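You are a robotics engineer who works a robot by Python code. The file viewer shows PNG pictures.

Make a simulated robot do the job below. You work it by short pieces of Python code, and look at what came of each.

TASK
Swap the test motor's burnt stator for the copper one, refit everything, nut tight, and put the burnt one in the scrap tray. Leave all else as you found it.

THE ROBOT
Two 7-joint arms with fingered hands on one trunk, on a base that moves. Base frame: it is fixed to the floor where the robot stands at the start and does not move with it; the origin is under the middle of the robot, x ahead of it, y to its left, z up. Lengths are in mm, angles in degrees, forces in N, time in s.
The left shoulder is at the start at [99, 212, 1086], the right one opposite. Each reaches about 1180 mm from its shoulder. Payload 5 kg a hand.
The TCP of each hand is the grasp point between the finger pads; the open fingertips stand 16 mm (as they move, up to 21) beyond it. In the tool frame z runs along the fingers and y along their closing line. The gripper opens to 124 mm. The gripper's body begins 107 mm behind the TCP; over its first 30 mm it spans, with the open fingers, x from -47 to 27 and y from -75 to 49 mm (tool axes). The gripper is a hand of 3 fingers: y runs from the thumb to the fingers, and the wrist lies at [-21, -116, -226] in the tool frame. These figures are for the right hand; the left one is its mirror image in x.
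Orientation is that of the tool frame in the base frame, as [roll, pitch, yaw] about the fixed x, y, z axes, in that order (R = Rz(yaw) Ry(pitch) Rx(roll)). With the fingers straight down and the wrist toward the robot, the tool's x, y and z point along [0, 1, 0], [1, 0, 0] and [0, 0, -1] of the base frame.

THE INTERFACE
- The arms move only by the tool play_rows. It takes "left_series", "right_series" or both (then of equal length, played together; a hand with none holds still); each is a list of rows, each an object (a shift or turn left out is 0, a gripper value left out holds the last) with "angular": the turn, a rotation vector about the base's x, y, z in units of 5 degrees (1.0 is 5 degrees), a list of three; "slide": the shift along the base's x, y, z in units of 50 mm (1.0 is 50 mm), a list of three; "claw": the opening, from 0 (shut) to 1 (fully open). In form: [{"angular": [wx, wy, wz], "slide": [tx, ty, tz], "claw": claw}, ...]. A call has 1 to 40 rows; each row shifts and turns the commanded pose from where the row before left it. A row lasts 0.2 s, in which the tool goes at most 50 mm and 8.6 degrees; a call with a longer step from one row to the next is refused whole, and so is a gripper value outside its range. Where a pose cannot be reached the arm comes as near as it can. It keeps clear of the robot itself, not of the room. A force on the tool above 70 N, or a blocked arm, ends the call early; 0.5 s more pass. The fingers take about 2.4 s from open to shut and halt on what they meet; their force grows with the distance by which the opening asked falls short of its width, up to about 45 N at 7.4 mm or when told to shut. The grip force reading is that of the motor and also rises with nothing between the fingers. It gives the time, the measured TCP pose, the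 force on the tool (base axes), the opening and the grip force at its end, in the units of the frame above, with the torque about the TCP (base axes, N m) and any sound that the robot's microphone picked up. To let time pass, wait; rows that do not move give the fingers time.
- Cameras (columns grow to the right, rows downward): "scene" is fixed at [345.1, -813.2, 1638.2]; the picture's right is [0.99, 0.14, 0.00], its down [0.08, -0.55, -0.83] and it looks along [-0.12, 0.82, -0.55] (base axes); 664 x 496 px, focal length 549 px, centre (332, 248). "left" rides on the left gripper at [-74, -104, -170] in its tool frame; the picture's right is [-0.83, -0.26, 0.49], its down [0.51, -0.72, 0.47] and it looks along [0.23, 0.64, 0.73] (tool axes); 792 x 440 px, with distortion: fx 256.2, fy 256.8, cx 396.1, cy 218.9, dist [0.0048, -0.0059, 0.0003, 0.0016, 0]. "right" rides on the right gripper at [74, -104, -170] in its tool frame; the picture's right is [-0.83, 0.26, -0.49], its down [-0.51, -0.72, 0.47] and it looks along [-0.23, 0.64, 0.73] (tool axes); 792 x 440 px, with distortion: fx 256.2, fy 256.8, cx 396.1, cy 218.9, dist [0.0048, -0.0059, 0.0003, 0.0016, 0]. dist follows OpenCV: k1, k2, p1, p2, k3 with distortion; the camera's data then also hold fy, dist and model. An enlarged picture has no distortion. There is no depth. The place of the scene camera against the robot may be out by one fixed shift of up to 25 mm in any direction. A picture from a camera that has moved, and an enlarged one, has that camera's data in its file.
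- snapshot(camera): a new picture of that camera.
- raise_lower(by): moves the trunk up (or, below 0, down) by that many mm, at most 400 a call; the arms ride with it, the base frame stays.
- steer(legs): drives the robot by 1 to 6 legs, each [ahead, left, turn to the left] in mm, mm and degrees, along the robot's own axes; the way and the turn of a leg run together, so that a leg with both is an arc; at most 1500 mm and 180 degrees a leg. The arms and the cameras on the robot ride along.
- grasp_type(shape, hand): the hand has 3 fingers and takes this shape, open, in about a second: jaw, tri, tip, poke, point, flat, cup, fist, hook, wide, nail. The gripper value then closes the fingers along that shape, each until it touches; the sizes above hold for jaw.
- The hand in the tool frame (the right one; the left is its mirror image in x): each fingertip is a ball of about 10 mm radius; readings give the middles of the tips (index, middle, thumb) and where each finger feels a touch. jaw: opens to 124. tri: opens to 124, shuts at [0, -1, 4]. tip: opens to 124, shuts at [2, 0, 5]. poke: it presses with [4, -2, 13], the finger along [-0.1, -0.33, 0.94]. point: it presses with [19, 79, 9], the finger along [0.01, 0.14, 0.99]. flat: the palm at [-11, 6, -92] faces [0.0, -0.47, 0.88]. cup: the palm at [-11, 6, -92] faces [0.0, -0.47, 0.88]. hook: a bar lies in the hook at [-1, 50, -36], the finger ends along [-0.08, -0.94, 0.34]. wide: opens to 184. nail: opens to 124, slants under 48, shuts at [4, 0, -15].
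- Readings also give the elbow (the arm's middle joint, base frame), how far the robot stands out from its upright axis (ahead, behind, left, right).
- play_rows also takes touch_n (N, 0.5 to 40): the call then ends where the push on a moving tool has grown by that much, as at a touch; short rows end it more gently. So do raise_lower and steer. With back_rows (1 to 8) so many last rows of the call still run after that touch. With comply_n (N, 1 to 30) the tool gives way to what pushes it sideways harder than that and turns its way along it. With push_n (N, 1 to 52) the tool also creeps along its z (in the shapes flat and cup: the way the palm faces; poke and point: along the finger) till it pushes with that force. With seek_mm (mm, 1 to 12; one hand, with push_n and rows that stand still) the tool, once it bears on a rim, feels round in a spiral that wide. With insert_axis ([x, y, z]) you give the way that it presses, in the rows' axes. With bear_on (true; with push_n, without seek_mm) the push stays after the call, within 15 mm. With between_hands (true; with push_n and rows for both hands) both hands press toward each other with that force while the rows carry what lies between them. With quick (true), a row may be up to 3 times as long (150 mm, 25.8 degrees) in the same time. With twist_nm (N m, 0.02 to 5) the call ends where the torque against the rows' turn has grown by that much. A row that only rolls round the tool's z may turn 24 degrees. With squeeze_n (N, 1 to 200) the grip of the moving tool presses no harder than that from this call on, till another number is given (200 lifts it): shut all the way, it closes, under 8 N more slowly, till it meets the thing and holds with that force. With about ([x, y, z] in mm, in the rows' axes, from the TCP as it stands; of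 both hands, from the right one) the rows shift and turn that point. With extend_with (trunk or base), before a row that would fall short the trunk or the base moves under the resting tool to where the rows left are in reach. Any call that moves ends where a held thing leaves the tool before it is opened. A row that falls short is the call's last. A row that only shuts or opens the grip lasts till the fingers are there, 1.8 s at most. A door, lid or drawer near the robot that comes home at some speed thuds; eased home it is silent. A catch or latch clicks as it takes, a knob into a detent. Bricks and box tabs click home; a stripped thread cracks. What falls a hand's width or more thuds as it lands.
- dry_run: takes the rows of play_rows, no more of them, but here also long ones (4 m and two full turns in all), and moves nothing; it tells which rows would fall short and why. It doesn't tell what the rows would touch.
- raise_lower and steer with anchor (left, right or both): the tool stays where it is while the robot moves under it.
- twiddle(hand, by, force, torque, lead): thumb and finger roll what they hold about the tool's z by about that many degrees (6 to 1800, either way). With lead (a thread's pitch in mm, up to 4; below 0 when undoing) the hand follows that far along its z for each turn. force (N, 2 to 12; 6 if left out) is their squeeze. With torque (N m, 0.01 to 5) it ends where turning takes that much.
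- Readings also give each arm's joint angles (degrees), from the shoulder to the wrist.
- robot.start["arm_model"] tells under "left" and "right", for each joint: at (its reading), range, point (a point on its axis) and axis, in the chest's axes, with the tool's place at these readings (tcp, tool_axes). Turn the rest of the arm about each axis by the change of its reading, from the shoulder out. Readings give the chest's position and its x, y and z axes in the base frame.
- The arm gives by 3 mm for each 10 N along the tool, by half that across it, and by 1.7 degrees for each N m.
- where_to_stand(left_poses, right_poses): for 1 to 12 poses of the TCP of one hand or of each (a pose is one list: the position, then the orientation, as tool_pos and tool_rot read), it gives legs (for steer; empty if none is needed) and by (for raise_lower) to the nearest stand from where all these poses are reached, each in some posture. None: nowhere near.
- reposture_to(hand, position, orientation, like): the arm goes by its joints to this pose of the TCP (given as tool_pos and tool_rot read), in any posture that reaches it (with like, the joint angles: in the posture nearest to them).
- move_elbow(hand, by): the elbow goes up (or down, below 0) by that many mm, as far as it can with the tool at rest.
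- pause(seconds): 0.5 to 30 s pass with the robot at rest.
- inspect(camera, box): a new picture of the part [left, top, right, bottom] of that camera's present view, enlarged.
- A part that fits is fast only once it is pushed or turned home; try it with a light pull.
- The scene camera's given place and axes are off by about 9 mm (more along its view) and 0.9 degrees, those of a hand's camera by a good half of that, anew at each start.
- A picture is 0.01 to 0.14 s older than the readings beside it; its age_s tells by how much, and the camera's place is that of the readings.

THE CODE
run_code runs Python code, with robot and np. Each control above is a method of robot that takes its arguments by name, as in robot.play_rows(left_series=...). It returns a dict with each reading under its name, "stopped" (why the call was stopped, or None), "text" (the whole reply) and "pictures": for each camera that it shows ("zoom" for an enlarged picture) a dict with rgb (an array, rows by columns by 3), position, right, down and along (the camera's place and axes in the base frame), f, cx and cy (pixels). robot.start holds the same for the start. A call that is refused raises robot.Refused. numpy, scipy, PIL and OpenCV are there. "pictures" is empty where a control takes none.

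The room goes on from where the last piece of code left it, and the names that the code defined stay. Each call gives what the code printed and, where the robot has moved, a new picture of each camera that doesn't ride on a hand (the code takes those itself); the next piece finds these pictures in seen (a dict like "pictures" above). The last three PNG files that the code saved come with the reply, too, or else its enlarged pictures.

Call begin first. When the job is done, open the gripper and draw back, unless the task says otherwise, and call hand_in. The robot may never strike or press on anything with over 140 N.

Request:
begin()

```text
The code runs in /workdir/runs/start0.
time_s: 0.0
left_tool_pos: [645.4, 255.5, 1048.0]
left_tool_rot: [180.0, -0.1, 90.1]
left_contact_force: [-0.1, 0.8, -0.3]
left_torque: [0.01, 0.02, 0.01]
left_finger_gap: 123.2
left_grasp_force: 0.1
left_shape: jaw
left_fingertips: [[-9.1, 70.7, 3.6], [16.0, 70.7, 5.1], [0.6, -71.3, 1.6]]
left_joint angles: [97.8, 49.0, -25.7, 127.3, 61.9, -115.2, 49.1]
left_elbow: [402.8, 560.3, 960.4]
right_tool_pos: [624.6, -301.1, 1028.7]
right_tool_rot: [179.9, 0.1, 90.0]
right_contact_force: [-0.1, 0.3, 0.0]
right_torque: [0.03, 0.01, -0.01]
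right_finger_gap: 123.5
right_grasp_force: 0.1
right_shape: jaw
right_fingertips: [[8.6, 71.3, 4.2], [-15.9, 70.7, 4.8], [-0.2, -72.4, 2.2]]
right_joint angles: [95.9, 62.3, -27.9, 129.8, -111.6, 104.1, -130.9]
right_elbow: [321.5, -626.2, 992.9]
trunk travel left (down, up): [-275.0, 288.0]
robot x, y, heading: [0.9, -2.8, -0.1]
stands out: [741.0, 297.0, 658.0, 723.0]
chest position: [83.2, 0.4, 1097.1]
chest axes: [[0.8074, 0.0, -0.59], [0.0, 1.0, 0.0], [0.59, 0.0, 0.8074]]
at 0 s; pictures: scene
```

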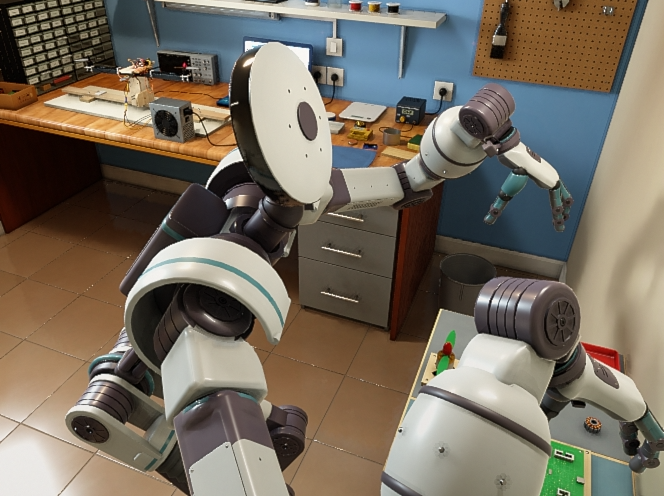

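```python
from PIL import Image
import json
print({k:v for k,v in robot.start.items() if k not in('pictures','text')})
def save(p,name):
    Image.fromarray(p['rgb']).save(name)
for c in ['left','right']:
    r=robot.snapshot(camera=c)
    p=r['pictures'][c]
    print({k:v for k,v in p.items() if k!='rgb'})
    save(p,c+'.png')
```

```text
{'stopped': None, 'time_s': 0.0, 'left_tool_pos': [645.4, 255.5, 1048.0], 'left_tool_rot': [180.0, -0.1, 90.1], 'left_contact_force': [-0.1, 0.8, -0.3], 'left_torque': [0.01, 0.02, 0.01], 'left_finger_gap': 123.2, 'left_grasp_force': 0.1, 'left_shape': 'jaw', 'left_fingertips': [[-9.1, 70.7, 3.6], [16.0, 70.7, 5.1], [0.6, -71.3, 1.6]], 'left_joint angles': [97.8, 49.0, -25.7, 127.3, 61.9, -115.2, 49.1], 'left_elbow': [402.8, 560.3, 960.4], 'right_tool_pos': [624.6, -301.1, 1028.7], 'right_tool_rot': [179.9, 0.1, 90.0], 'right_contact_force': [-0.1, 0.3, 0.0], 'right_torque': [0.03, 0.01, -0.01], 'right_finger_gap': 123.5, 'right_grasp_force': 0.1, 'right_shape': 'jaw', 'right_fingertips': [[8.6, 71.3, 4.2], [-15.9, 70.7, 4.8], [-0.2, -72.4, 2.2]], 'right_joint angles': [95.9, 62.3, -27.9, 129.8, -111.6, 104.1, -130.9], 'right_elbow': [321.5, -626.2, 992.9], 'trunk travel left (down, up)': [-275.0, 288.0], 'robot x, y, heading': [0.9, -2.8, -0.1], 'stands out': [741.0, 297.0, 658.0, 723.0], 'chest position': [83.2, 0.4, 1097.1], 'chest axes': [[0.8074, 0.0, -0.59], [0.0, 1.0, 0.0], [0.59, 0.0, 0.8074]], 'arm_model': {'left': {'at': [97.85, 48.96, -25.66, 127.35, 61.92, -115.17, 49.06], 'range': [[-66.0, 170.0], [-23.0, 147.0], [-147.0, 147.0], [2.0, 144.0], [-164.0, 164.0], [-115.0, 115.0], [-172.0, 172.0]], 'point': [[20.0, 127.9, 0.0], [20.0, 211.7, 0.0], [113.3, 320.0, 12.9], [338.4, 562.3, 76.5], [328.1, 481.1, 197.2], [257.5, 275.8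, 404.6], [310.1, 275.8, 388.7]], 'axis': [[0.0, -1.0, 0.0], [-0.1365, 0.0, 0.9906], [-0.6504, -0.7543, -0.0896], [0.7326, -0.5918, -0.3362], [0.2352, 0.6836, -0.6909], [-0.2187, -0.6554, -0.7229], [-0.9571, 0.0, 0.2897]], 'slides': [False, False, False, False, False, False, False], 'tcp': [484.0, 254.5, 290.9], 'tool_axes': [[-0.0001, 1.0, -0.0001], [0.8074, 0.0001, 0.5901], [0.5901, 0.0, -0.8074]]}, 'right': {'at': [95.86, 62.26, -27.89, 129.78, -111.57, 104.09, -130.86], 'range': [[-66.0, 170.0], [-23.0, 147.0], [-147.0, 147.0], [2.0, 144.0], [-164.0, 164.0], [-115.0, 115.0], [-172.0, 172.0]], 'point': [[20.0, -128.0, 0.0], [20.0, -211.7, 0.0], [86.5, -338.8, 6.8], [253.1, -627.3, 55.8], [266.3, -543.1, 174.1], [251.5, -322.8, 377.6], [304.2, -322.8, 361.7]], 'axis': [[0.0, -1.0, 0.0], [0.102, 0.0, -0.9948], [0.4631, -0.885, 0.0475], [-0.8259, -0.4115, 0.3855], [-0.0492, 0.7336, 0.6778], [-0.2187, 0.6542, -0.724], [0.9572, -0.0003, -0.2894]], 'slides': [False, False, False, False, False, False, False], 'tcp': [478.1, -301.5, 263.9], 'tool_axes': [[0.0002, 1.0, -0.0001], [0.8072, -0.0001, 0.5903], [0.5903, -0.0002, -0.8072]]}}}
{'position': array([ 540.5,  180.2, 1217.4]), 'right': array([-0.2622, -0.8304, -0.4916]), 'down': array([-0.7219,  0.5069, -0.4711]), 'along': array([ 0.6404,  0.2313, -0.7324]), 'f': 256.2, 'cx': 396.1, 'cy': 218.9, 'fy': 256.8, 'dist': array([ 0.0048, -0.0059,  0.0003,  0.0016,  0.    ]), 'model': 'radial', 'age_s': 0.025}
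{'position': array([ 521.6, -228.4, 1198.9]), 'right': array([ 0.2613, -0.8297,  0.4933]), 'down': array([-0.721 , -0.5075, -0.4718]), 'along': array([ 0.6419, -0.2323, -0.7308]), 'f': 256.2, 'cx': 396.1, 'cy': 218.9, 'fy': 256.8, 'dist': array([ 0.0048, -0.0059,  0.0003,  0.0016,  0.    ]), 'model': 'radial', 'age_s': 0.04}
at 0 s; pictures: left.png, right.png
```

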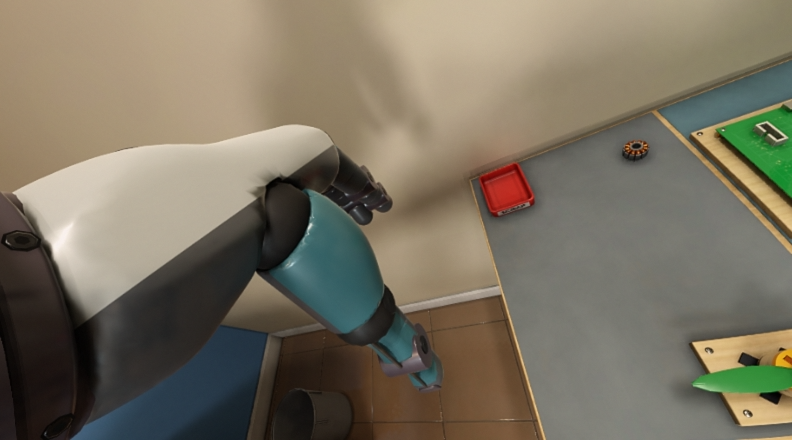

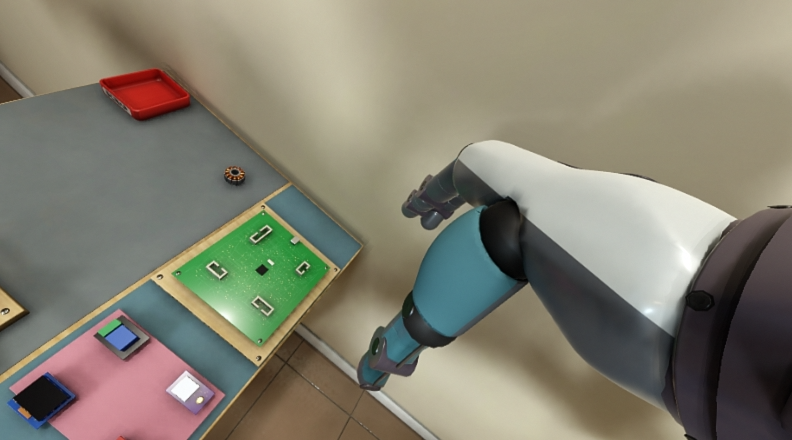

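```python
import cv2
from scipy.spatial.transform import Rotation as Rot
np.set_printoptions(precision=2,suppress=True,linewidth=160)
def snap(c,name=None):
    r=robot.snapshot(camera=c); p=r['pictures'][c]
    if name: save(p,name)
    return p
def zoom(c,box,name=None):
    r=robot.inspect(camera=c,box=[int(b) for b in box]); p=r['pictures']['zoom']
    if name: save(p,name)
    return p
def ray(p,u,v):
    fx=p['f']; fy=p.get('fy',fx)
    d=p.get('dist',None)
    if d is not None and np.any(np.array(d)!=0):
        K=np.array([[fx,0,p['cx']],[0,fy,p['cy']],[0,0,1.]])
        x,y=cv2.undistortPoints(np.array([[[u,v]]],float),K,np.array(d,float))[0,0]
    else: x=(u-p['cx'])/fx; y=(v-p['cy'])/fy
    r=x*np.array(p['right'])+y*np.array(p['down'])+np.array(p['along'])
    return np.array(p['position'],float), r/np.linalg.norm(r)
def onz(p,u,v,z):
    o,r=ray(p,u,v); return o+r*(z-o[2])/r[2]
def tri(obs):
    A=np.zeros((3,3));b=np.zeros(3);rs=[]
    for p,u,v in obs:
        o,r=ray(p,u,v); M=np.eye(3)-np.outer(r,r); A+=M;b+=M@o; rs.append((o,M))
    x=np.linalg.solve(A,b)
    return x,[round(float(np.linalg.norm(M@(x-o))),2) for o,M in rs]
def proj(p,X):
    X=np.array(X,float)-np.array(p['position'])
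    c=np.array([X@np.array(p['right']),X@np.array(p['down']),X@np.array(p['along'])])
    fx=p['f']; fy=p.get('fy',fx); d=p.get('dist',None)
    if d is None: d=np.zeros(5)
    K=np.array([[fx,0,p['cx']],[0,fy,p['cy']],[0,0,1.]])
    return cv2.projectPoints(c.reshape(1,1,3),np.zeros(3),np.zeros(3),K,np.array(d,float))[0].ravel()
L0=snap('left');R0=snap('right');S0=robot.start['pictures']['scene']
print('stator',tri([(L0,636,150),(R0,234,174)]), tri([(L0,636,150),(R0,234,174),(S0,593,423)]))
print('tray',tri([(L0,506,188),(R0,146,93)]))
print('board screw',tri([(L0,709,350),(R0,5,311)]))
for n,(u,v) in dict(motor=(790,360),c=(470,178),c2=(655,110),e=(545,438),b1=(692,343),b2=(738,425)).items():
    print(n,onz(L0,u,v,760))
zoom('scene',[380,290,664,496],'z1.png')
zoom('scene',[410,320,490,400],'z2.png')
zoom('left',[660,300,792,440],'z3.png')
```

```text
stator (array([762.24, -75.78, 815.87]), [0.42, 0.42]) (array([752.98, -77.49, 810.15]), [11.35, 10.59, 21.87])
tray (array([813.73,  97.34, 817.19]), [3.72, 3.72])
board screw (array([517.81,  18.42, 732.79]), [6.95, 6.95])
motor [494.02 -24.05 760.  ]
c [929.65 129.58 760.  ]
c2 [ 844.03 -185.08  760.  ]
e [499.67 239.03 760.  ]
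b1 [536.83  35.65 760.  ]
b2 [461.96  56.83 760.  ]
at 0 s; pictures: z1.png, z2.png, z3.png
```

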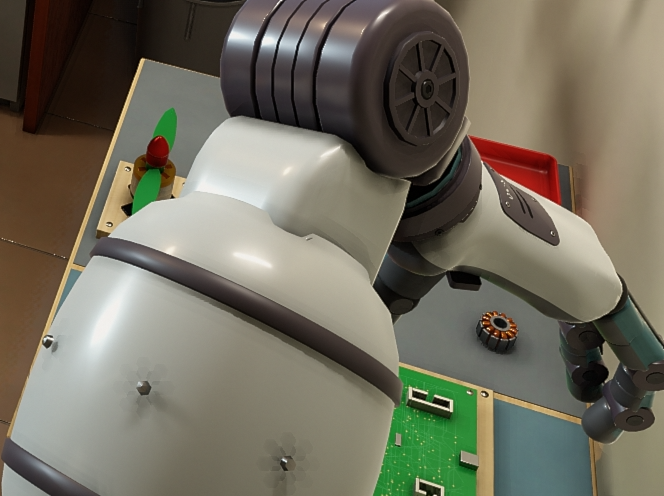

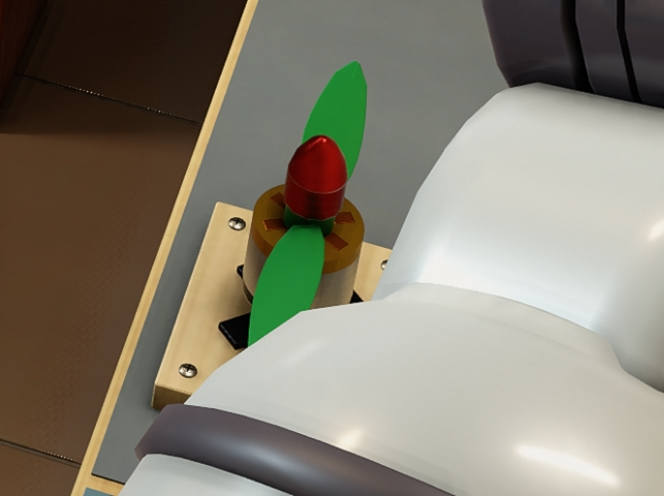

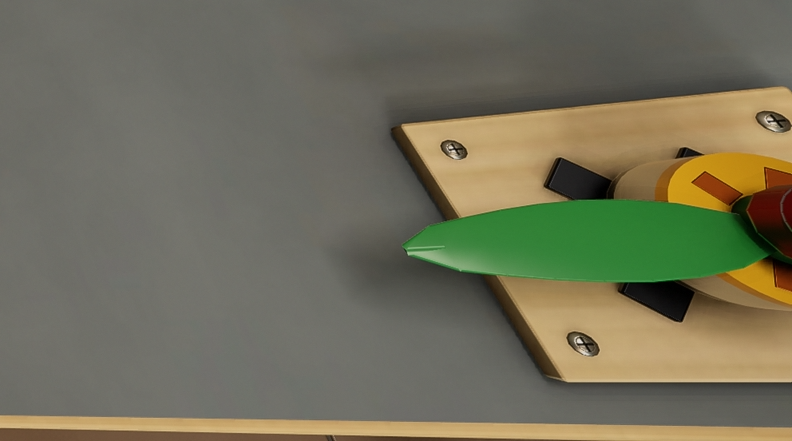

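```python
ST=dict(robot.start)
def upd(r):
    global ST
    for k,v in r.items():
        if k not in('pictures',): ST[k]=v
    return r
def pos(h): return np.array(ST[h+'_tool_pos'],float)
def rot(h): return Rot.from_euler('xyz',ST[h+'_tool_rot'],degrees=True)
def Rd(yaw=0):  # fingers down, turned by yaw from the default
    return Rot.from_euler('xyz',[180,0,90+yaw],degrees=True)
def show(r,hs=('left','right')):
    print('t',r.get('time_s'),'stopped:',r.get('stopped'))
    for h in hs:
        if h+'_tool_pos' in r:
            print(' ',h,r[h+'_tool_pos'],r[h+'_tool_rot'],'F',r[h+'_contact_force'],'T',r[h+'_torque'],'gap',r[h+'_finger_gap'],'gf',r[h+'_grasp_force'])
def mkrows(h,P=None,R=None,claw=None,step=35,astep=7,n=None):
    d=np.zeros(3) if P is None else np.array(P,float)-pos(h)
    w=np.zeros(3) if R is None else np.degrees((R*rot(h).inv()).as_rotvec())
    if n is None: n=max(1,int(np.ceil(max(np.linalg.norm(d)/step,np.linalg.norm(w)/astep))))
    rows=[]
    for i in range(n):
        row={'slide':list(map(float,d/n/50)),'angular':list(map(float,w/n/5))}
        if claw is not None: row['claw']=float(claw)
        rows.append(row)
    return rows
def play(h,rows,quiet=False,**kw):
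    r=upd(robot.play_rows(**{h+'_series':rows},**kw))
    if not quiet: show(r,(h,))
    return r
def go(h,P=None,R=None,claw=None,step=35,astep=7,quiet=False,**kw):
    rows=mkrows(h,P,R,claw,step,astep)
    while rows:
        r=play(h,rows[:40],quiet=quiet,**kw); rows=rows[40:]
        if r['stopped']: break
    return r
def dry(h,P=None,R=None):
    r=robot.dry_run(**{h+'_series':mkrows(h,P,R)}); print(r['text']); return r
dry('left',[500,130,1010],Rd(0))
dry('right',[500,-150,1010],Rd(0))
```

```text
left hand would fall short: row 5, 6 (row 5: joint 4 at its end (1 is at the shoulder); short by 11.0 mm and 0.0 degrees; the last pose is in reach with the trunk moved by -100.0 mm; with extend_with the robot looks for a place from which the rows are in reach)
left fingertips at the last pose, as now bent (base frame): [[571.0, 120.0, 1006.0], [571.0, 145.0, 1005.0], [428.0, 129.0, 1008.0]]
right hand would fall short: row 5, 6 (row 5: joint 4 at its end (1 is at the shoulder); short by 22.0 mm and 0.0 degrees; the last pose is in reach with the trunk moved by -100.0 mm; with extend_with the robot looks for a place from which the rows are in reach)
right fingertips at the last pose, as now bent (base frame): [[571.0, -141.0, 1006.0], [571.0, -166.0, 1005.0], [428.0, -150.0, 1009.0]]
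at 0 s; pictures: scene
```

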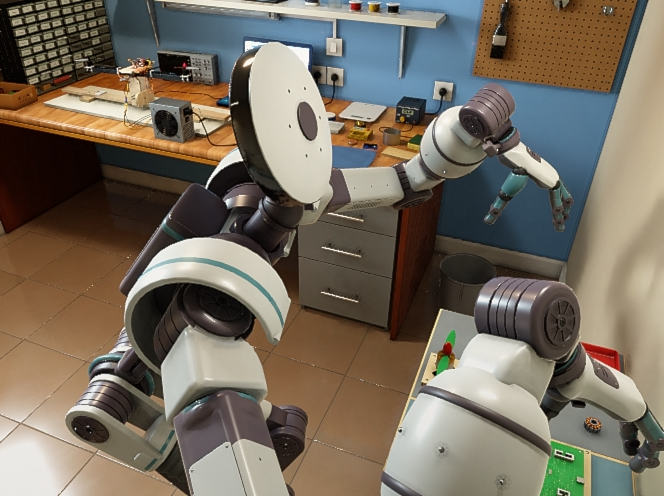

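```python
r=upd(robot.steer(legs=[[-150,0,0]])); show(r); print(r['robot x, y, heading'])
dry('left',[500,130,1010],Rd(0))
dry('right',[500,-150,1010],Rd(0))
L1=snap('left','left.png');R1=snap('right','right.png')
```

```text
t 2.0 stopped: None
  left [498.1, 253.1, 1047.1] [180.0, -0.1, 90.0] F [0.1, 0.8, -0.1] T [0.01, -0.04, -0.02] gap 124.1 gf 0.0
  right [477.2, -303.6, 1028.6] [179.9, 0.1, 89.9] F [1.1, 1.2, -0.5] T [0.03, 0.02, 0.0] gap 123.5 gf 0.2
[-149.4, -1.1, -0.1]
every row is in reach
left fingertips at the last pose, as now bent (base frame): [[571.0, 121.0, 1006.0], [571.0, 146.0, 1005.0], [428.0, 130.0, 1008.0]]
every row is in reach
right fingertips at the last pose, as now bent (base frame): [[571.0, -140.0, 1006.0], [571.0, -165.0, 1005.0], [428.0, -149.0, 1009.0]]
at 2 s; pictures: scene, left.png, right.png
```

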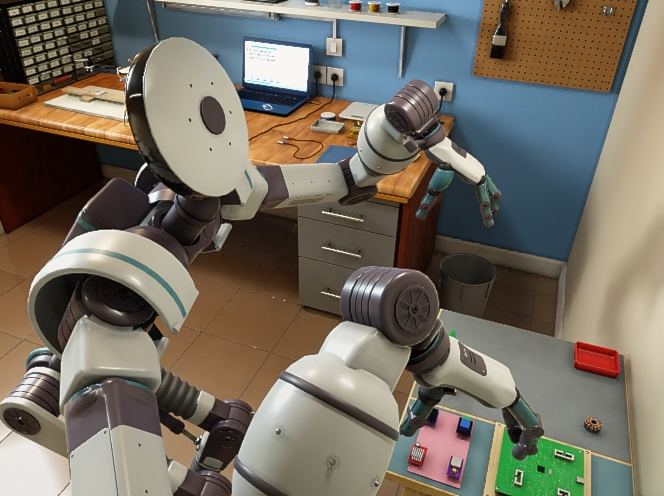

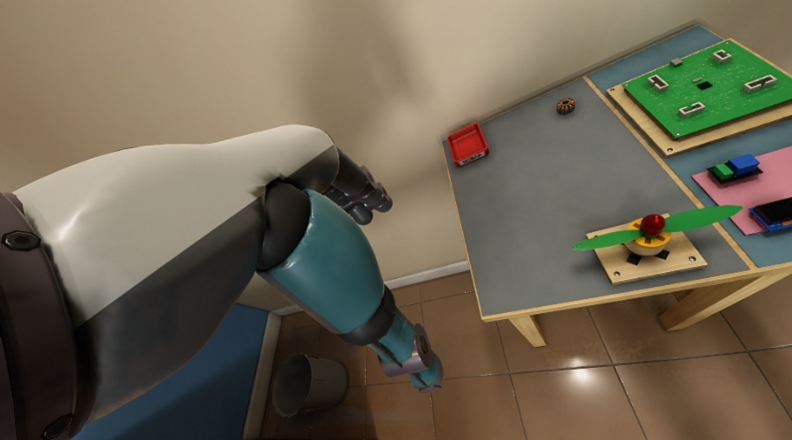

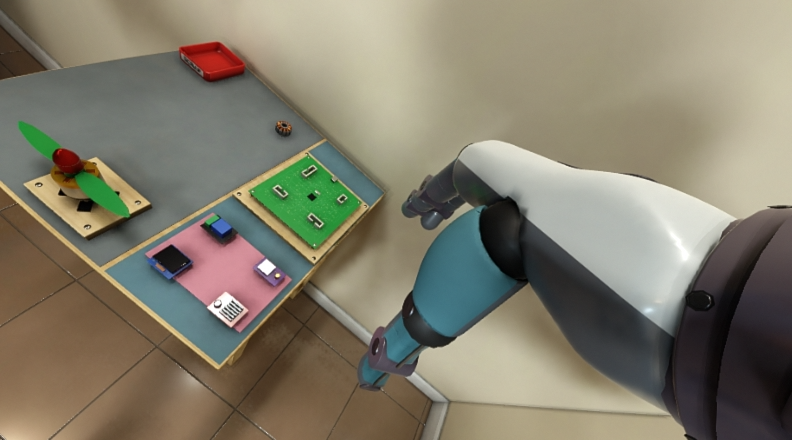

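```python
print('nut',tri([(L1,653,222),(R1,66,158)]))
def go2(PL=None,RL=None,PR=None,RR=None,clawL=None,clawR=None,step=35,astep=7,**kw):
    n=max(len(mkrows('left',PL,RL,step=step,astep=astep)),len(mkrows('right',PR,RR,step=step,astep=astep)))
    r=upd(robot.play_rows(left_series=mkrows('left',PL,RL,clawL,n=n),right_series=mkrows('right',PR,RR,clawR,n=n),**kw)); show(r); return r
go2([470,160,980],Rd(0),[470,-170,980],Rd(0))
L2=snap('left');R2=snap('right')
def zat(c,p,X,w,name=None):
    u,v=proj(p,X); h=w*440/792
    W,H=(664,496) if c=='scene' else (792,440)
    if c=='scene': h=w*496/664
    l=min(max(0,u-w/2),W-w); t=min(max(0,v-h/2),H-h)
    return zoom(c,[l,t,l+w,t+h],name)
M=[487,0,850]
ZL=zat('left',L2,M,240,'z1.png');ZR=zat('right',R2,M,240,'z2.png')
save(L2,'left.png')
```

```text
nut (array([493.8 ,  17.25, 880.48]), [1.58, 1.58])
t 3.6 stopped: None
  left [468.5, 160.1, 981.6] [180.0, -0.2, 90.1] F [-0.1, -0.4, -0.5] T [0.05, -0.02, -0.01] gap 124.1 gf 0.1
  right [470.0, -168.1, 981.4] [179.9, 0.2, 89.9] F [-0.7, 0.0, 0.7] T [-0.01, -0.03, 0.03] gap 123.5 gf 0.0
at 4 s; pictures: scene, z1.png, z2.png, left.png
```

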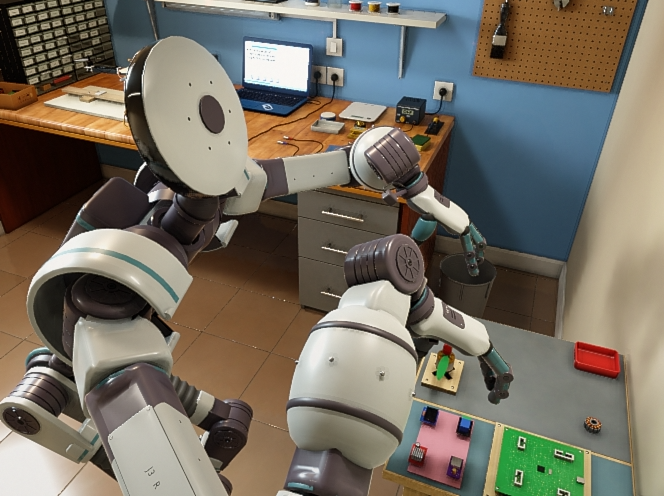

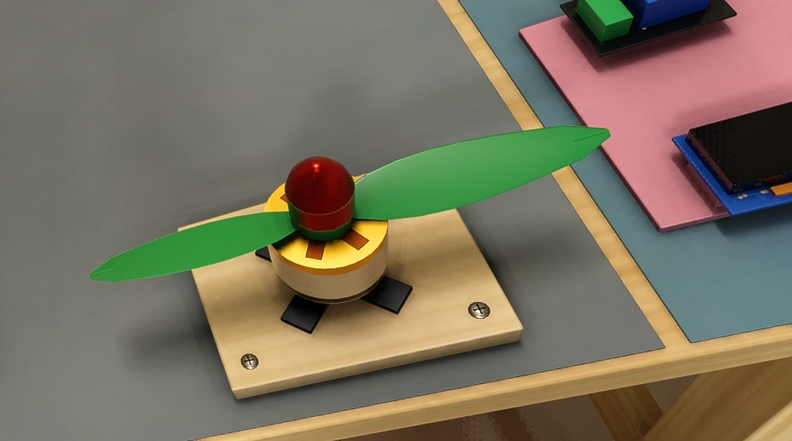

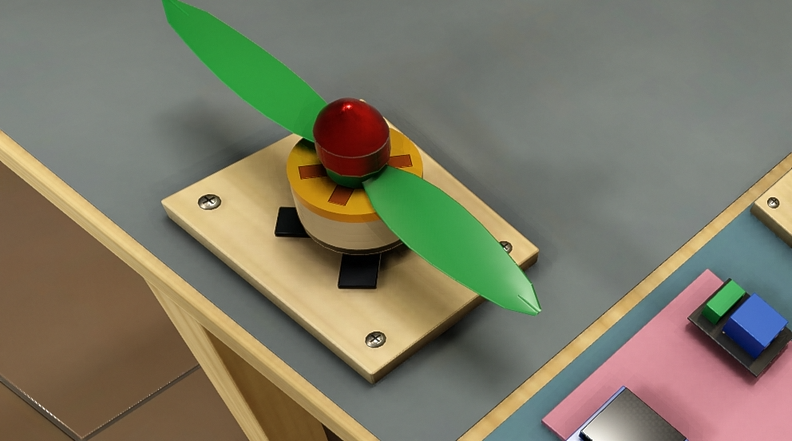

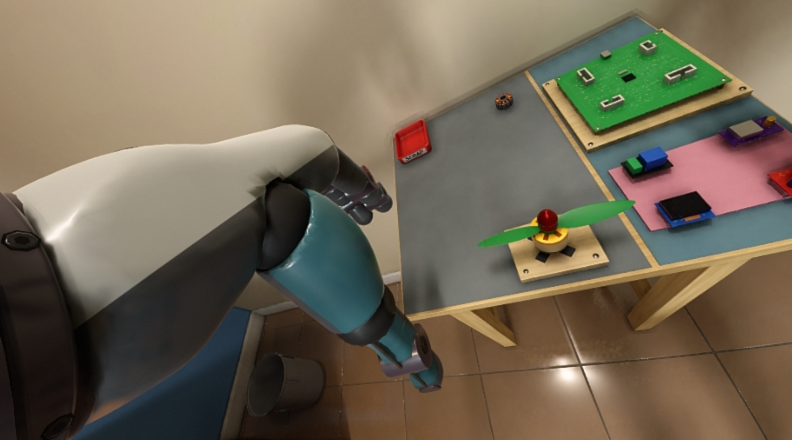

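```python
for n,a,b in [('s+y',(249,361),(209,201)),('s-y',(479,310),(375,339)),('tip-y',(610,133),(540,312)),('tip+y',(90,276),(164,0)),('nut',(317,165),(348,106)),('corner+y top',(234,386),(162,202)),('corner-y top',(523,328),(373,370)),('corner-y bot',(521,341),(374,383))]:
    print(n,tri([(ZL,*a),(ZR,*b)]))
ZL2=zat('left',L2,[492,17,855],110,'z1.png');ZR2=zat('right',R2,[492,17,855],110,'z2.png')
zat('left',L2,[813,97,815],110,'z3.png');
```

```text
s+y (array([478.99,  60.69, 813.59]), [1.06, 1.06])
s-y (array([460.18,  -9.25, 816.94]), [0.75, 0.75])
tip-y (array([474.56, -54.01, 867.14]), [0.64, 0.64])
tip+y (array([513.92,  93.39, 861.39]), [2.18, 2.18])
nut (array([493.75,  18.72, 895.49]), [1.56, 1.56])
corner+y top (array([472.77,  70.07, 813.28]), [1.6, 1.6])
corner-y top (array([450.24, -15.38, 816.91]), [0.01, 0.01])
corner-y bot (array([449.65, -15.62, 805.27]), [0.12, 0.12])
at 4 s; pictures: z1.png, z2.png, z3.png
```

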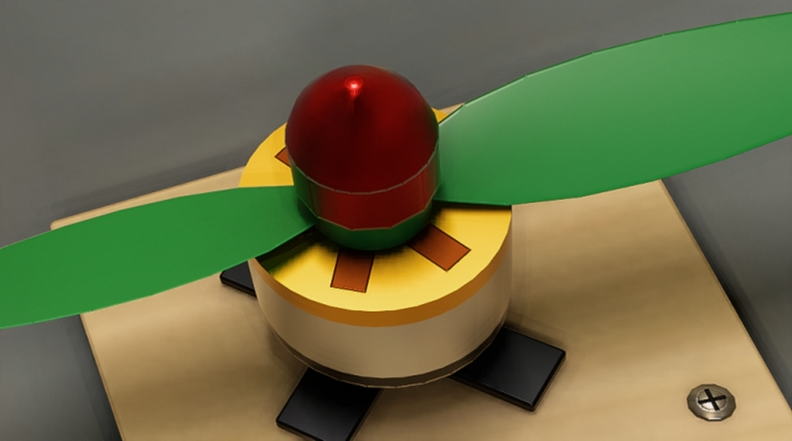

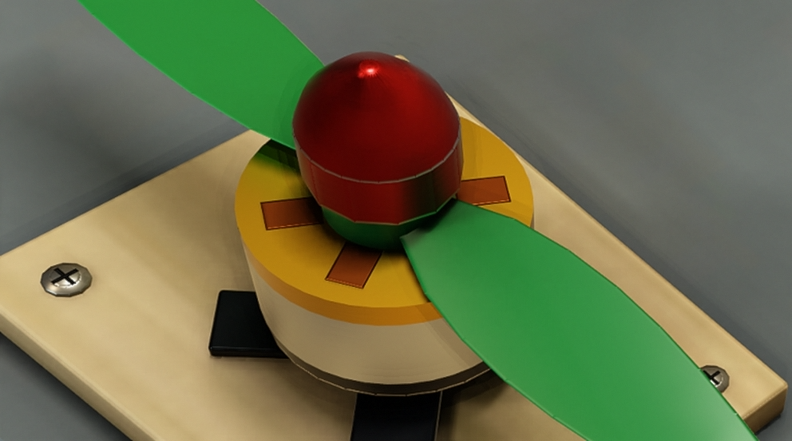

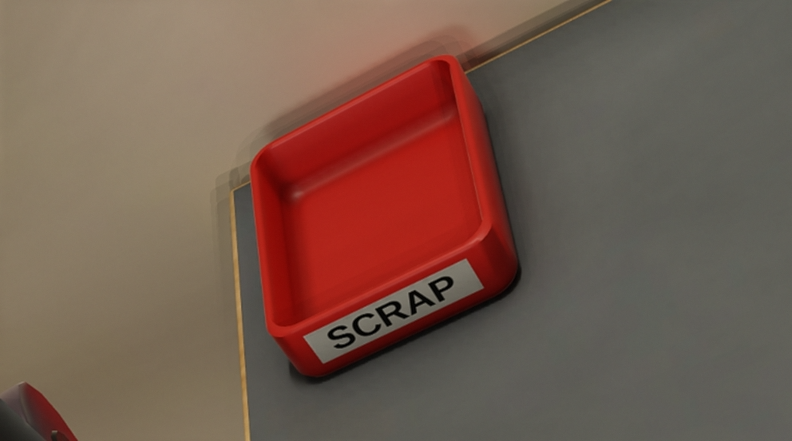

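```python
print({k:v for k,v in ZL2.items() if k!='rgb'})
print({k:v for k,v in L2.items() if k!='rgb'})
def projN(p,X):
    X=np.asarray(X,float).reshape(-1,3)-np.array(p['position'])
    c=np.stack([X@np.array(p['right']),X@np.array(p['down']),X@np.array(p['along'])],1)
    fx=p['f']; fy=p.get('fy',fx); d=p.get('dist',None)
    x=c[:,0]/c[:,2];y=c[:,1]/c[:,2]
    if d is not None:
        k1,k2,p1,p2,k3=d; r2=x*x+y*y; f=1+k1*r2+k2*r2*r2+k3*r2**3
        x,y=x*f+2*p1*x*y+p2*(r2+2*x*x), y*f+p1*(r2+2*y*y)+2*p2*x*y
    return np.stack([x*fx+p['cx'],y*fy+p['cy']],1)
def ortho(p,C,half=15,res=0.1):
    # top view: up = +x, left = +y
    n=int(2*half/res); a=(np.arange(n)-(n-1)/2)*res
    X=np.zeros((n,n,3)); X[...,0]=C[0]-a[:,None]; X[...,1]=C[1]-a[None,:]; X[...,2]=C[2]
    uv=projN(p,X).reshape(n,n,2).astype(np.float32)
    return cv2.remap(p['rgb'],uv[...,0],uv[...,1],cv2.INTER_LINEAR),X
A=ortho(ZL,[495,15,815],70,0.2)[0];B=ortho(ZR,[495,15,815],70,0.2)[0]
Image.fromarray(np.hstack([A,B])).save('o1.png')
A=ortho(L2,[650,-100,810],300,0.8)[0];B=ortho(R2,[650,-100,810],300,0.8)[0]
Image.fromarray(np.hstack([A,B])).save('o2.png')
```

```text
{'position': array([ 365.6,   86.3, 1151.6]), 'right': array([-0.26, -0.83, -0.49]), 'down': array([-0.72,  0.51, -0.47]), 'along': array([ 0.64,  0.23, -0.73]), 'f': 1855.7, 'cx': -728.8, 'cy': 136.8, 'age_s': 0.038}
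{'position': array([ 365.6,   86.3, 1151.6]), 'right': array([-0.26, -0.83, -0.49]), 'down': array([-0.72,  0.51, -0.47]), 'along': array([ 0.64,  0.23, -0.73]), 'f': 256.2, 'cx': 396.1, 'cy': 218.9, 'fy': 256.8, 'dist': array([ 0.  , -0.01,  0.  ,  0.  ,  0.  ]), 'model': 'radial', 'age_s': 0.038}
at 4 s; pictures: o1.png, o2.png
```

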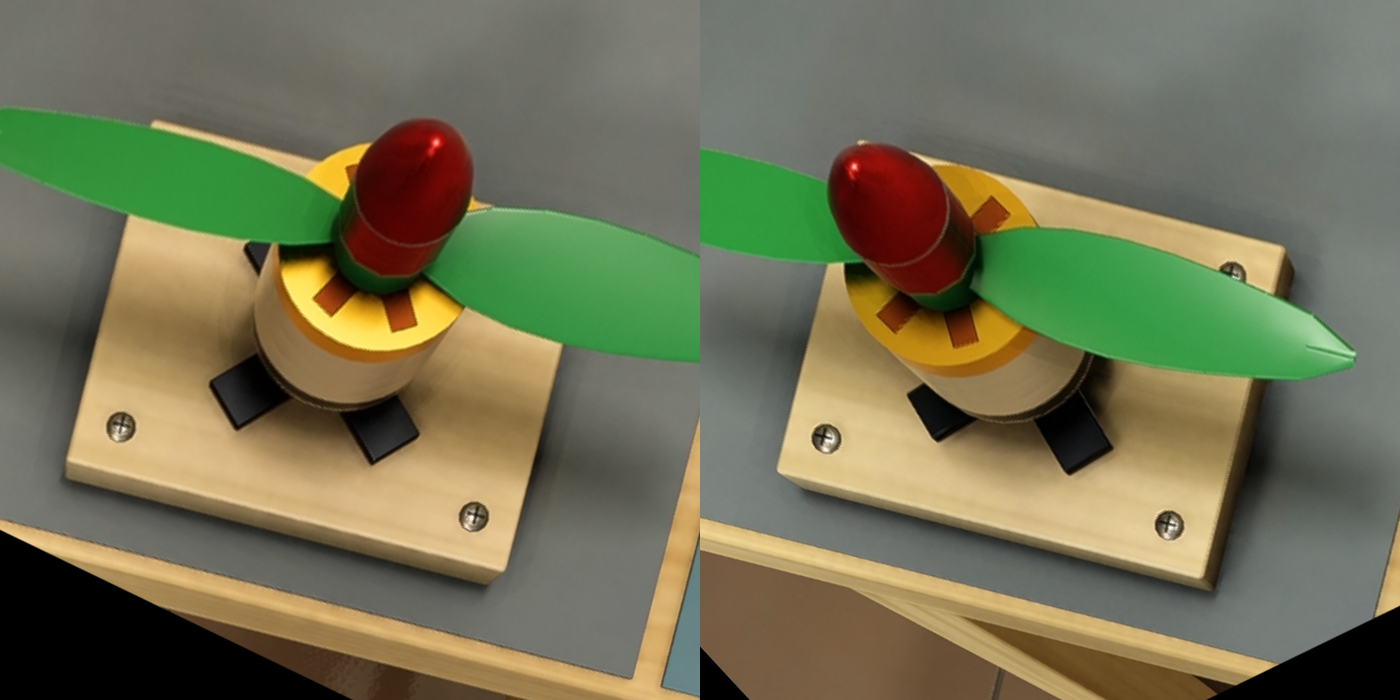

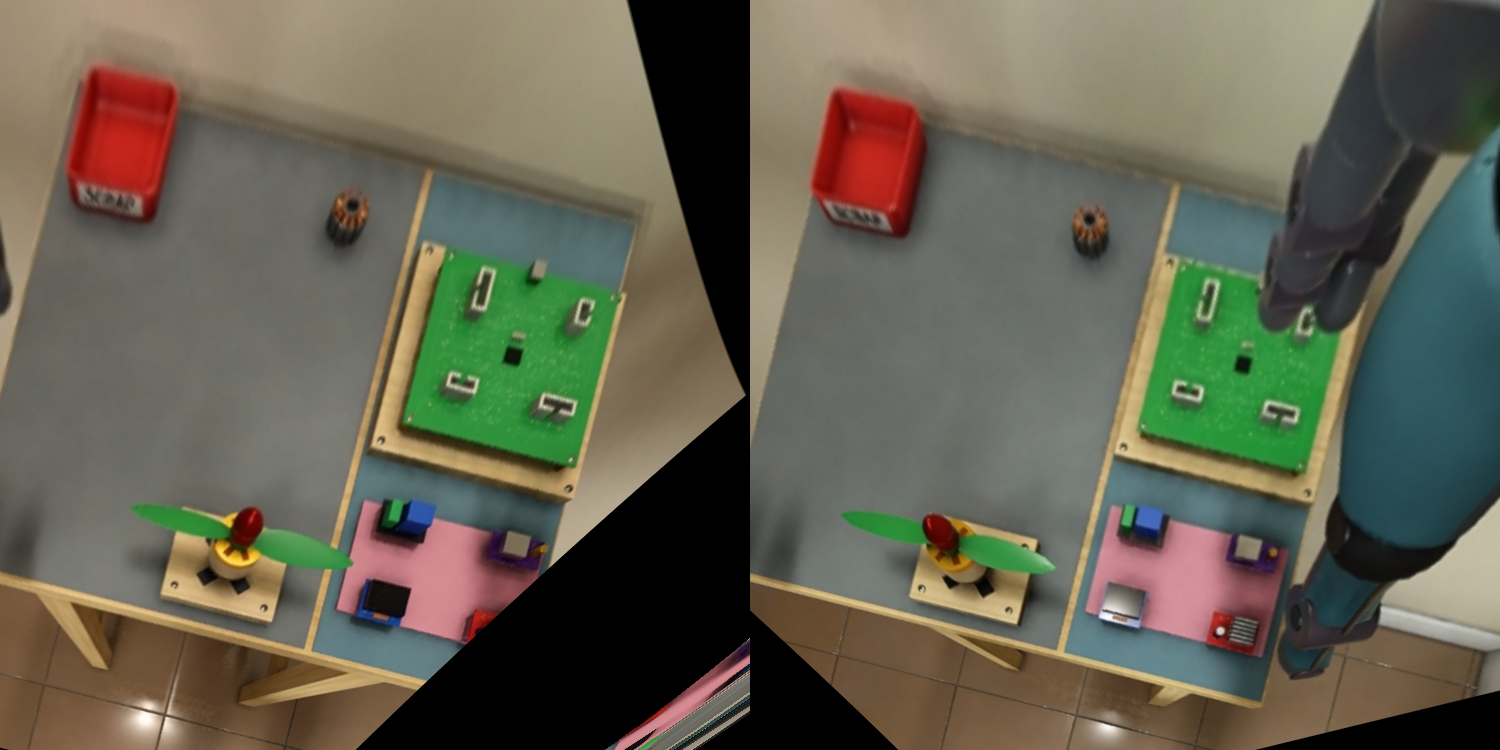

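```python
SCR={'m1':[479,60.7,815],'m2':[460,-9,815],'m3':[510,-22,815],'m4':[529,48,815],'p1':[598,-103,812],'p2':[559,-253,812],'p3':[750,-142,812]}
OBS=[];TH=[]
def findscrew(z,C,half=14):
    im,X=ortho(z,C,half,0.1)
    f=im.astype(np.float32)
    wood=(f[...,0]-f[...,2])  # wood is strongly red over blue
    wood=np.where(f[...,1]>f[...,0]+5,0,wood)
    a=np.arange(-50,51); rr=np.hypot(*np.meshgrid(a,a))*0.1
    k=(rr<2.9)/-(rr<2.9).sum()+((rr>3.3)&(rr<4.6))/((rr>3.3)&(rr<4.6)).sum()
    s=cv2.filter2D(wood,-1,k.astype(np.float32)); s[:40]=s[-40:]=0; s[:,:40]=s[:,-40:]=0
    i,j=np.unravel_index(np.argmax(s),s.shape)
    return X[i,j],float(s[i,j]),im,(j,i)
def collect(h,tag):
    p=snap(h)
    for n,C in SCR.items():
        u,v=proj(p,C)
        if not(25<u<767 and 20<v<420): continue
        if (np.array(C)-p['position'])@p['along']<50: continue
        z=zat(h,p,C,110)
        X,s,im,c=findscrew(z,C)
        im=im.copy(); cv2.circle(im,c,32,(255,0,255),2)
        im=cv2.resize(im,(120,120)); cv2.putText(im,f'{len(OBS)} {n} {s:.0f}',(2,12),0,0.42,(255,255,255),1)
        o=np.array(p['position']); d=X-o; d/=np.linalg.norm(d)
        Rc=np.stack([p['right'],p['down'],p['along']],1)
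        OBS.append(dict(h=h,n=n,o=o,Rc=Rc,d=np.linalg.solve(Rc,d),s=s,tag=tag)); TH.append(im)
    return p
def sheet(i0=0,name='sheet.png',cols=11):
    T=TH[i0:]; T=T+[np.zeros_like(T[0])]*((-len(T))%cols)
    Image.fromarray(np.vstack([np.hstack(T[i:i+cols]) for i in range(0,len(T),cols)])).save(name)
collect('left','a');collect('right','a')
go('right',[500,-380,1030],Rd(0))
def Rt(yaw=0,tx=0,ty=0): return Rot.from_rotvec(np.radians([tx,ty,0]))*Rd(yaw)
for i,(P,R) in enumerate([([490,110,960],Rt(-35)),([560,120,940],Rt(-60)),([540,60,990],Rt(10,0,20)),([480,130,930],Rt(-20,-20,-15)),([620,40,960],Rt(-40,0,15))]):
    r=robot.dry_run(left_series=mkrows('left',P,R))
    if 'every row' not in r['text']: print(i,r['text']); continue
    go('left',P,R); robot.pause(seconds=0.5); collect('left',i)
sheet()
```

```text
t 5.4 stopped: None
  right [500.7, -381.4, 1028.6] [-180.0, -0.1, 90.1] F [0.5, 0.3, 0.7] T [-0.02, -0.04, 0.01] gap 123.5 gf 0.1
t 7.1 stopped: None
  left [490.9, 110.3, 957.5] [-180.0, 0.0, 54.9] F [-0.4, 1.1, 1.1] T [-0.03, -0.01, -0.04] gap 124.1 gf 0.0
t 8.8 stopped: None
  left [561.9, 120.2, 941.1] [179.9, 0.3, 29.8] F [0.3, 0.1, -0.1] T [-0.03, -0.01, -0.01] gap 124.1 gf 0.2
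t 12.0 stopped: None
  left [540.3, 59.2, 989.4] [-160.2, -3.5, 99.9] F [-0.2, 0.2, 0.7] T [0.0, 0.0, 0.01] gap 124.1 gf 0.1
t 14.6 stopped: None
  left [479.7, 129.3, 929.1] [158.7, 12.7, 67.4] F [-0.1, -0.9, -0.3] T [0.01, 0.01, -0.01] gap 124.1 gf 0.1
t 17.5 stopped: None
  left [620.4, 39.5, 961.4] [-168.5, 10.0, 51.0] F [-0.5, -0.5, 0.5] T [0.0, 0.01, -0.04] gap 124.2 gf 0.0
at 18 s; pictures: scene, sheet.png
```

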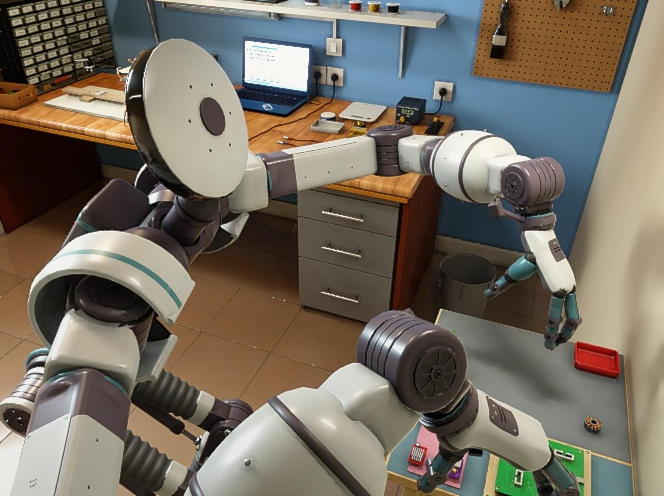

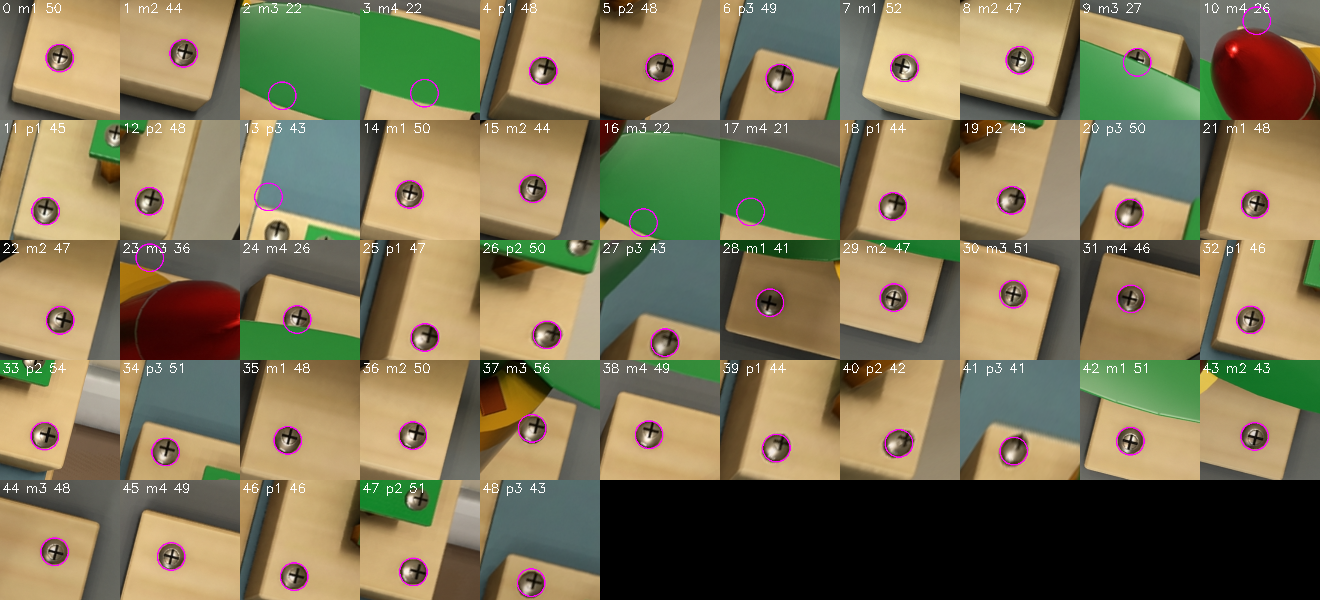

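```python
BAD={2,3,9,10,13,16,17,23,24,37,41}
SCR.update({'p1':[593,-103,812],'p2':[553,-253,812],'p3':[742,-142,812]})
go('left',[520,300,1020],Rd(0))
i0=len(OBS)
for i,(P,R) in enumerate([([490,-130,960],Rt(35)),([560,-120,950],Rt(60)),([540,-110,990],Rt(-10,0,20)),([480,-150,950],Rt(20,20,-15)),([620,-100,970],Rt(40,0,15)),([520,-200,960],Rt(0,0,0))]):
    r=robot.dry_run(right_series=mkrows('right',P,R))
    if 'every row' not in r['text']: print(i,r['text']); continue
    go('right',P,R); robot.pause(seconds=0.5); collect('right',i)
sheet(i0)
```

```text
t 20.9 stopped: None
  left [518.7, 303.1, 1019.6] [-179.8, 0.1, 90.4] F [-0.3, 1.4, -0.4] T [-0.01, -0.04, 0.01] gap 124.2 gf 0.0
t 23.1 stopped: None
  right [490.4, -129.7, 958.8] [179.9, 0.1, 124.8] F [0.4, -0.4, -0.5] T [-0.02, -0.03, -0.02] gap 123.5 gf 0.0
1 right hand would fall short: row 4 (row 4: joint 7 at its end (1 is at the shoulder); short by 17.0 mm and 6.0 degrees; another posture of the arm reaches the last pose; with extend_with the robot looks for a place from which the rows are in reach)
right fingertips at the last pose, as now bent (base frame): [[586.0, -53.0, 947.0], [609.0, -65.0, 946.0], [523.0, -182.0, 949.0]]
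t 25.5 stopped: None
  right [539.7, -109.6, 991.6] [-159.9, 2.9, 80.8] F [0.2, -0.6, -0.7] T [0.02, 0.01, 0.0] gap 123.5 gf 0.1
t 28.2 stopped: None
  right [480.9, -149.1, 948.3] [158.5, -13.0, 112.3] F [-0.6, 0.9, -0.2] T [-0.01, 0.0, 0.01] gap 123.5 gf 0.1
t 30.4 stopped: None
  right [618.3, -100.4, 970.7] [-168.0, -9.9, 128.8] F [0.2, 0.8, -0.2] T [-0.04, 0.03, 0.02] gap 123.6 gf 0.1
t 32.8 stopped: None
  right [520.3, -199.2, 962.5] [179.8, 0.2, 90.0] F [0.5, 0.0, 0.6] T [0.0, -0.01, 0.02] gap 123.6 gf 0.1
at 33 s; pictures: scene, sheet.png
```

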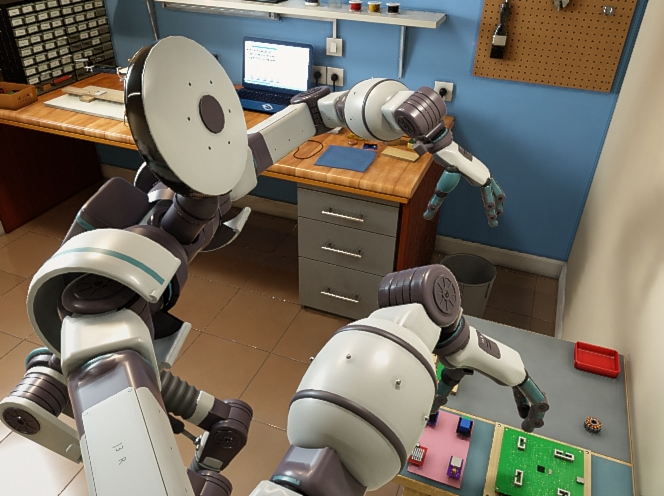

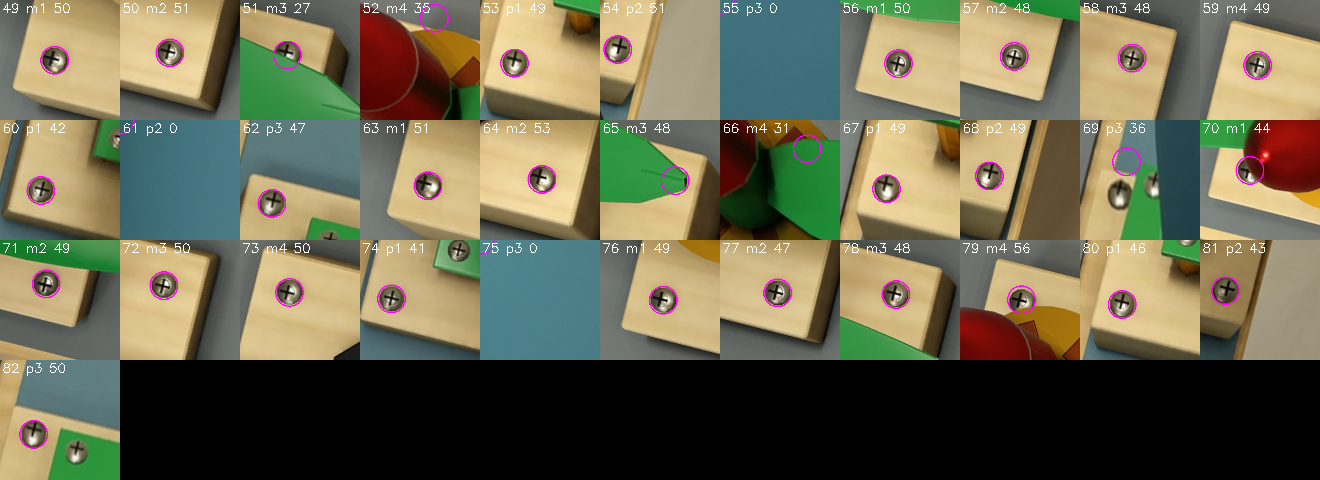

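```python
from scipy.optimize import least_squares
BAD|={51,52,55,61,65,66,69,70,75,79}
names=list(SCR)
def fit():
    G=[o for i,o in enumerate(OBS) if i not in BAD]
    def res(x):
        out=[]
        for o in G:
            k=0 if o['h']=='left' else 6
            dt=x[k:k+3]; dR=Rot.from_rotvec(np.radians(x[k+3:k+6])).as_matrix()
            j=names.index(o['n']); X=np.array([x[14+2*j],x[15+2*j],x[12] if o['n'][0]=='m' else x[13]])
            oo=o['o']+o['Rc']@dt; d=o['Rc']@dR@o['d']; d/=np.linalg.norm(d)
            e=(X-oo)-d*((X-oo)@d); out+=list(e*300/np.linalg.norm(X-oo))
        out+=list(x[0:3]/4*.5)+list(x[6:9]/4*.5)+list(x[3:6]/.5*.5)+list(x[9:12]/.5*.5)
        return np.array(out)
    x0=np.r_[np.zeros(12),815,812,np.array([SCR[n][:2] for n in names]).ravel()]
    s=least_squares(res,x0,loss='soft_l1',f_scale=0.7)
    e=np.linalg.norm(s.fun[:-12].reshape(-1,3),axis=1)
    print('rms',np.sqrt((e**2).mean()),'max',e.max())
    cov=np.linalg.inv(s.jac.T@s.jac)*(e**2).mean()/2
    print('sd',np.sqrt(np.diag(cov)))
    for o,ee,f in zip(G,e,s.fun[:-12].reshape(-1,3)): print(o['h'][0],o['tag'],o['n'],f,end=' | ')
    return s.x
x=fit(); print(); print(x[:6],x[6:12],x[12:14]); print(dict(zip(names,x[14:].reshape(-1,2))))
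```

```text
rms 0.6333794555683715 max 1.5780042068908708
sd [0.87 1.25 0.85 0.17 0.13 0.11 1.55 1.44 0.87 0.2  0.23 0.15 0.49 0.64 0.36 0.34 0.32 0.32 0.39 0.35 0.39 0.38 0.41 0.37 0.58 0.58 0.68 0.64]
l a m1 [-1.47  0.28 -0.51] | l a m2 [-1.39  0.14 -0.43] | l a p1 [-0.74 -0.01 -0.49] | l a p2 [-0.63 -0.17 -0.18] | l a p3 [-0.35  0.12 -0.47] | r a m1 [0.37 0.3  0.26] | r a m2 [0.21 0.54 0.2 ] | r a p1 [-0.    0.36 -0.  ] | r a p2 [-0.09  0.19 -0.13] | l 0 m1 [-0.33 -0.97  0.03] | l 0 m2 [-0.47 -1.07  0.27] | l 0 p1 [-0.21 -0.82  0.4 ] | l 0 p2 [-0.36 -0.59  0.46] | l 0 p3 [-0.12 -0.51  0.26] | l 1 m1 [-0.14  0.27 -0.11] | l 1 m2 [ 0.11  0.24 -0.15] | l 1 p1 [ 0.21  0.28 -0.16] | l 1 p2 [ 0.45  0.22 -0.16] | l 1 p3 [ 0.39  0.63 -0.29] | l 2 m1 [ 0.28 -0.28 -0.1 ] | l 2 m2 [ 0.33 -0.23 -0.06] | l 2 m3 [ 0.3   0.05 -0.  ] | l 2 m4 [-0.   -0.02 -0.  ] | l 2 p1 [0.26 0.07 0.04] | l 2 p2 [ 0.46 -0.03  0.07] | l 2 p3 [0.39 0.27 0.16] | l 3 m1 [ 0.38 -0.05  0.26] | l 3 m2 [ 0.44 -0.07  0.3 ] | l 3 m4 [ 0.11  0.22 -0.  ] | l 3 p1 [ 0.33 -0.03  0.39] | l 3 p2 [ 0.34 -0.03  0.37] | l 4 m1 [ 0.12  0.03 -0.02] | l 4 m2 [ 0.21 -0.01 -0.05] | l 4 m3 [ 0.08  0.34 -0.08] | l 4 m4 [-0.21  0.32  0.01] | l 4 p1 [ 0.09  0.16 -0.06] | l 4 p2 [ 0.12  0.14 -0.12] | l 4 p3 [-0.    0.38 -0.21] | r 0 m1 [0.09 0.11 0.1 ] | r 0 m2 [-0.07  0.28  0.09] | r 0 p1 [0.21 0.11 0.16] | r 0 p2 [ 0.03 -0.16  0.07] | r 2 m1 [ 0.55 -0.33 -0.13] | r 2 m2 [ 0.37 -0.33 -0.07] | r 2 m3 [ 0.33 -0.22 -0.  ] | r 2 m4 [ 0.27 -0.22 -0.03] | r 2 p1 [ 0.21 -0.43  0.13] | r 2 p3 [ 0.14 -0.43  0.21] | r 3 m1 [-0.    0.45  0.39] | r 3 m2 [-0.    0.72  0.44] | r 3 p1 [0.22 0.73 0.42] | r 3 p2 [0.41 0.67 0.18] | r 4 m2 [ 0.09 -0.44 -0.15] | r 4 m3 [-0.07 -0.3  -0.07] | r 4 m4 [-0.15 -0.39 -0.18] | r 4 p1 [-0.2  -0.29 -0.04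] | r 5 m1 [-0.5  -0.08 -0.15] | r 5 m2 [-0.77 -0.03 -0.12] | r 5 m3 [-0.85  0.13 -0.22] | r 5 p1 [-0.73 -0.18 -0.42] | r 5 p2 [-1.03 -0.36 -0.32] | r 5 p3 [-0.55 -0.53 -0.54] | 
[0.33 5.79 8.61 0.1  0.19 0.22] [-1.83  2.51 -1.2   0.18 -0.31  0.32] [811.09 810.1 ]
{'m1': array([476.49,  65.49]), 'm2': array([458.63,  -3.95]), 'm3': array([508.63, -16.57]), 'm4': array([526.25,  52.88]), 'p1': array([588.73, -95.82]), 'p2': array([ 550.99, -242.  ]), 'p3': array([ 735.33, -133.46])}
at 33 s; pictures: none, as the robot has not moved
```

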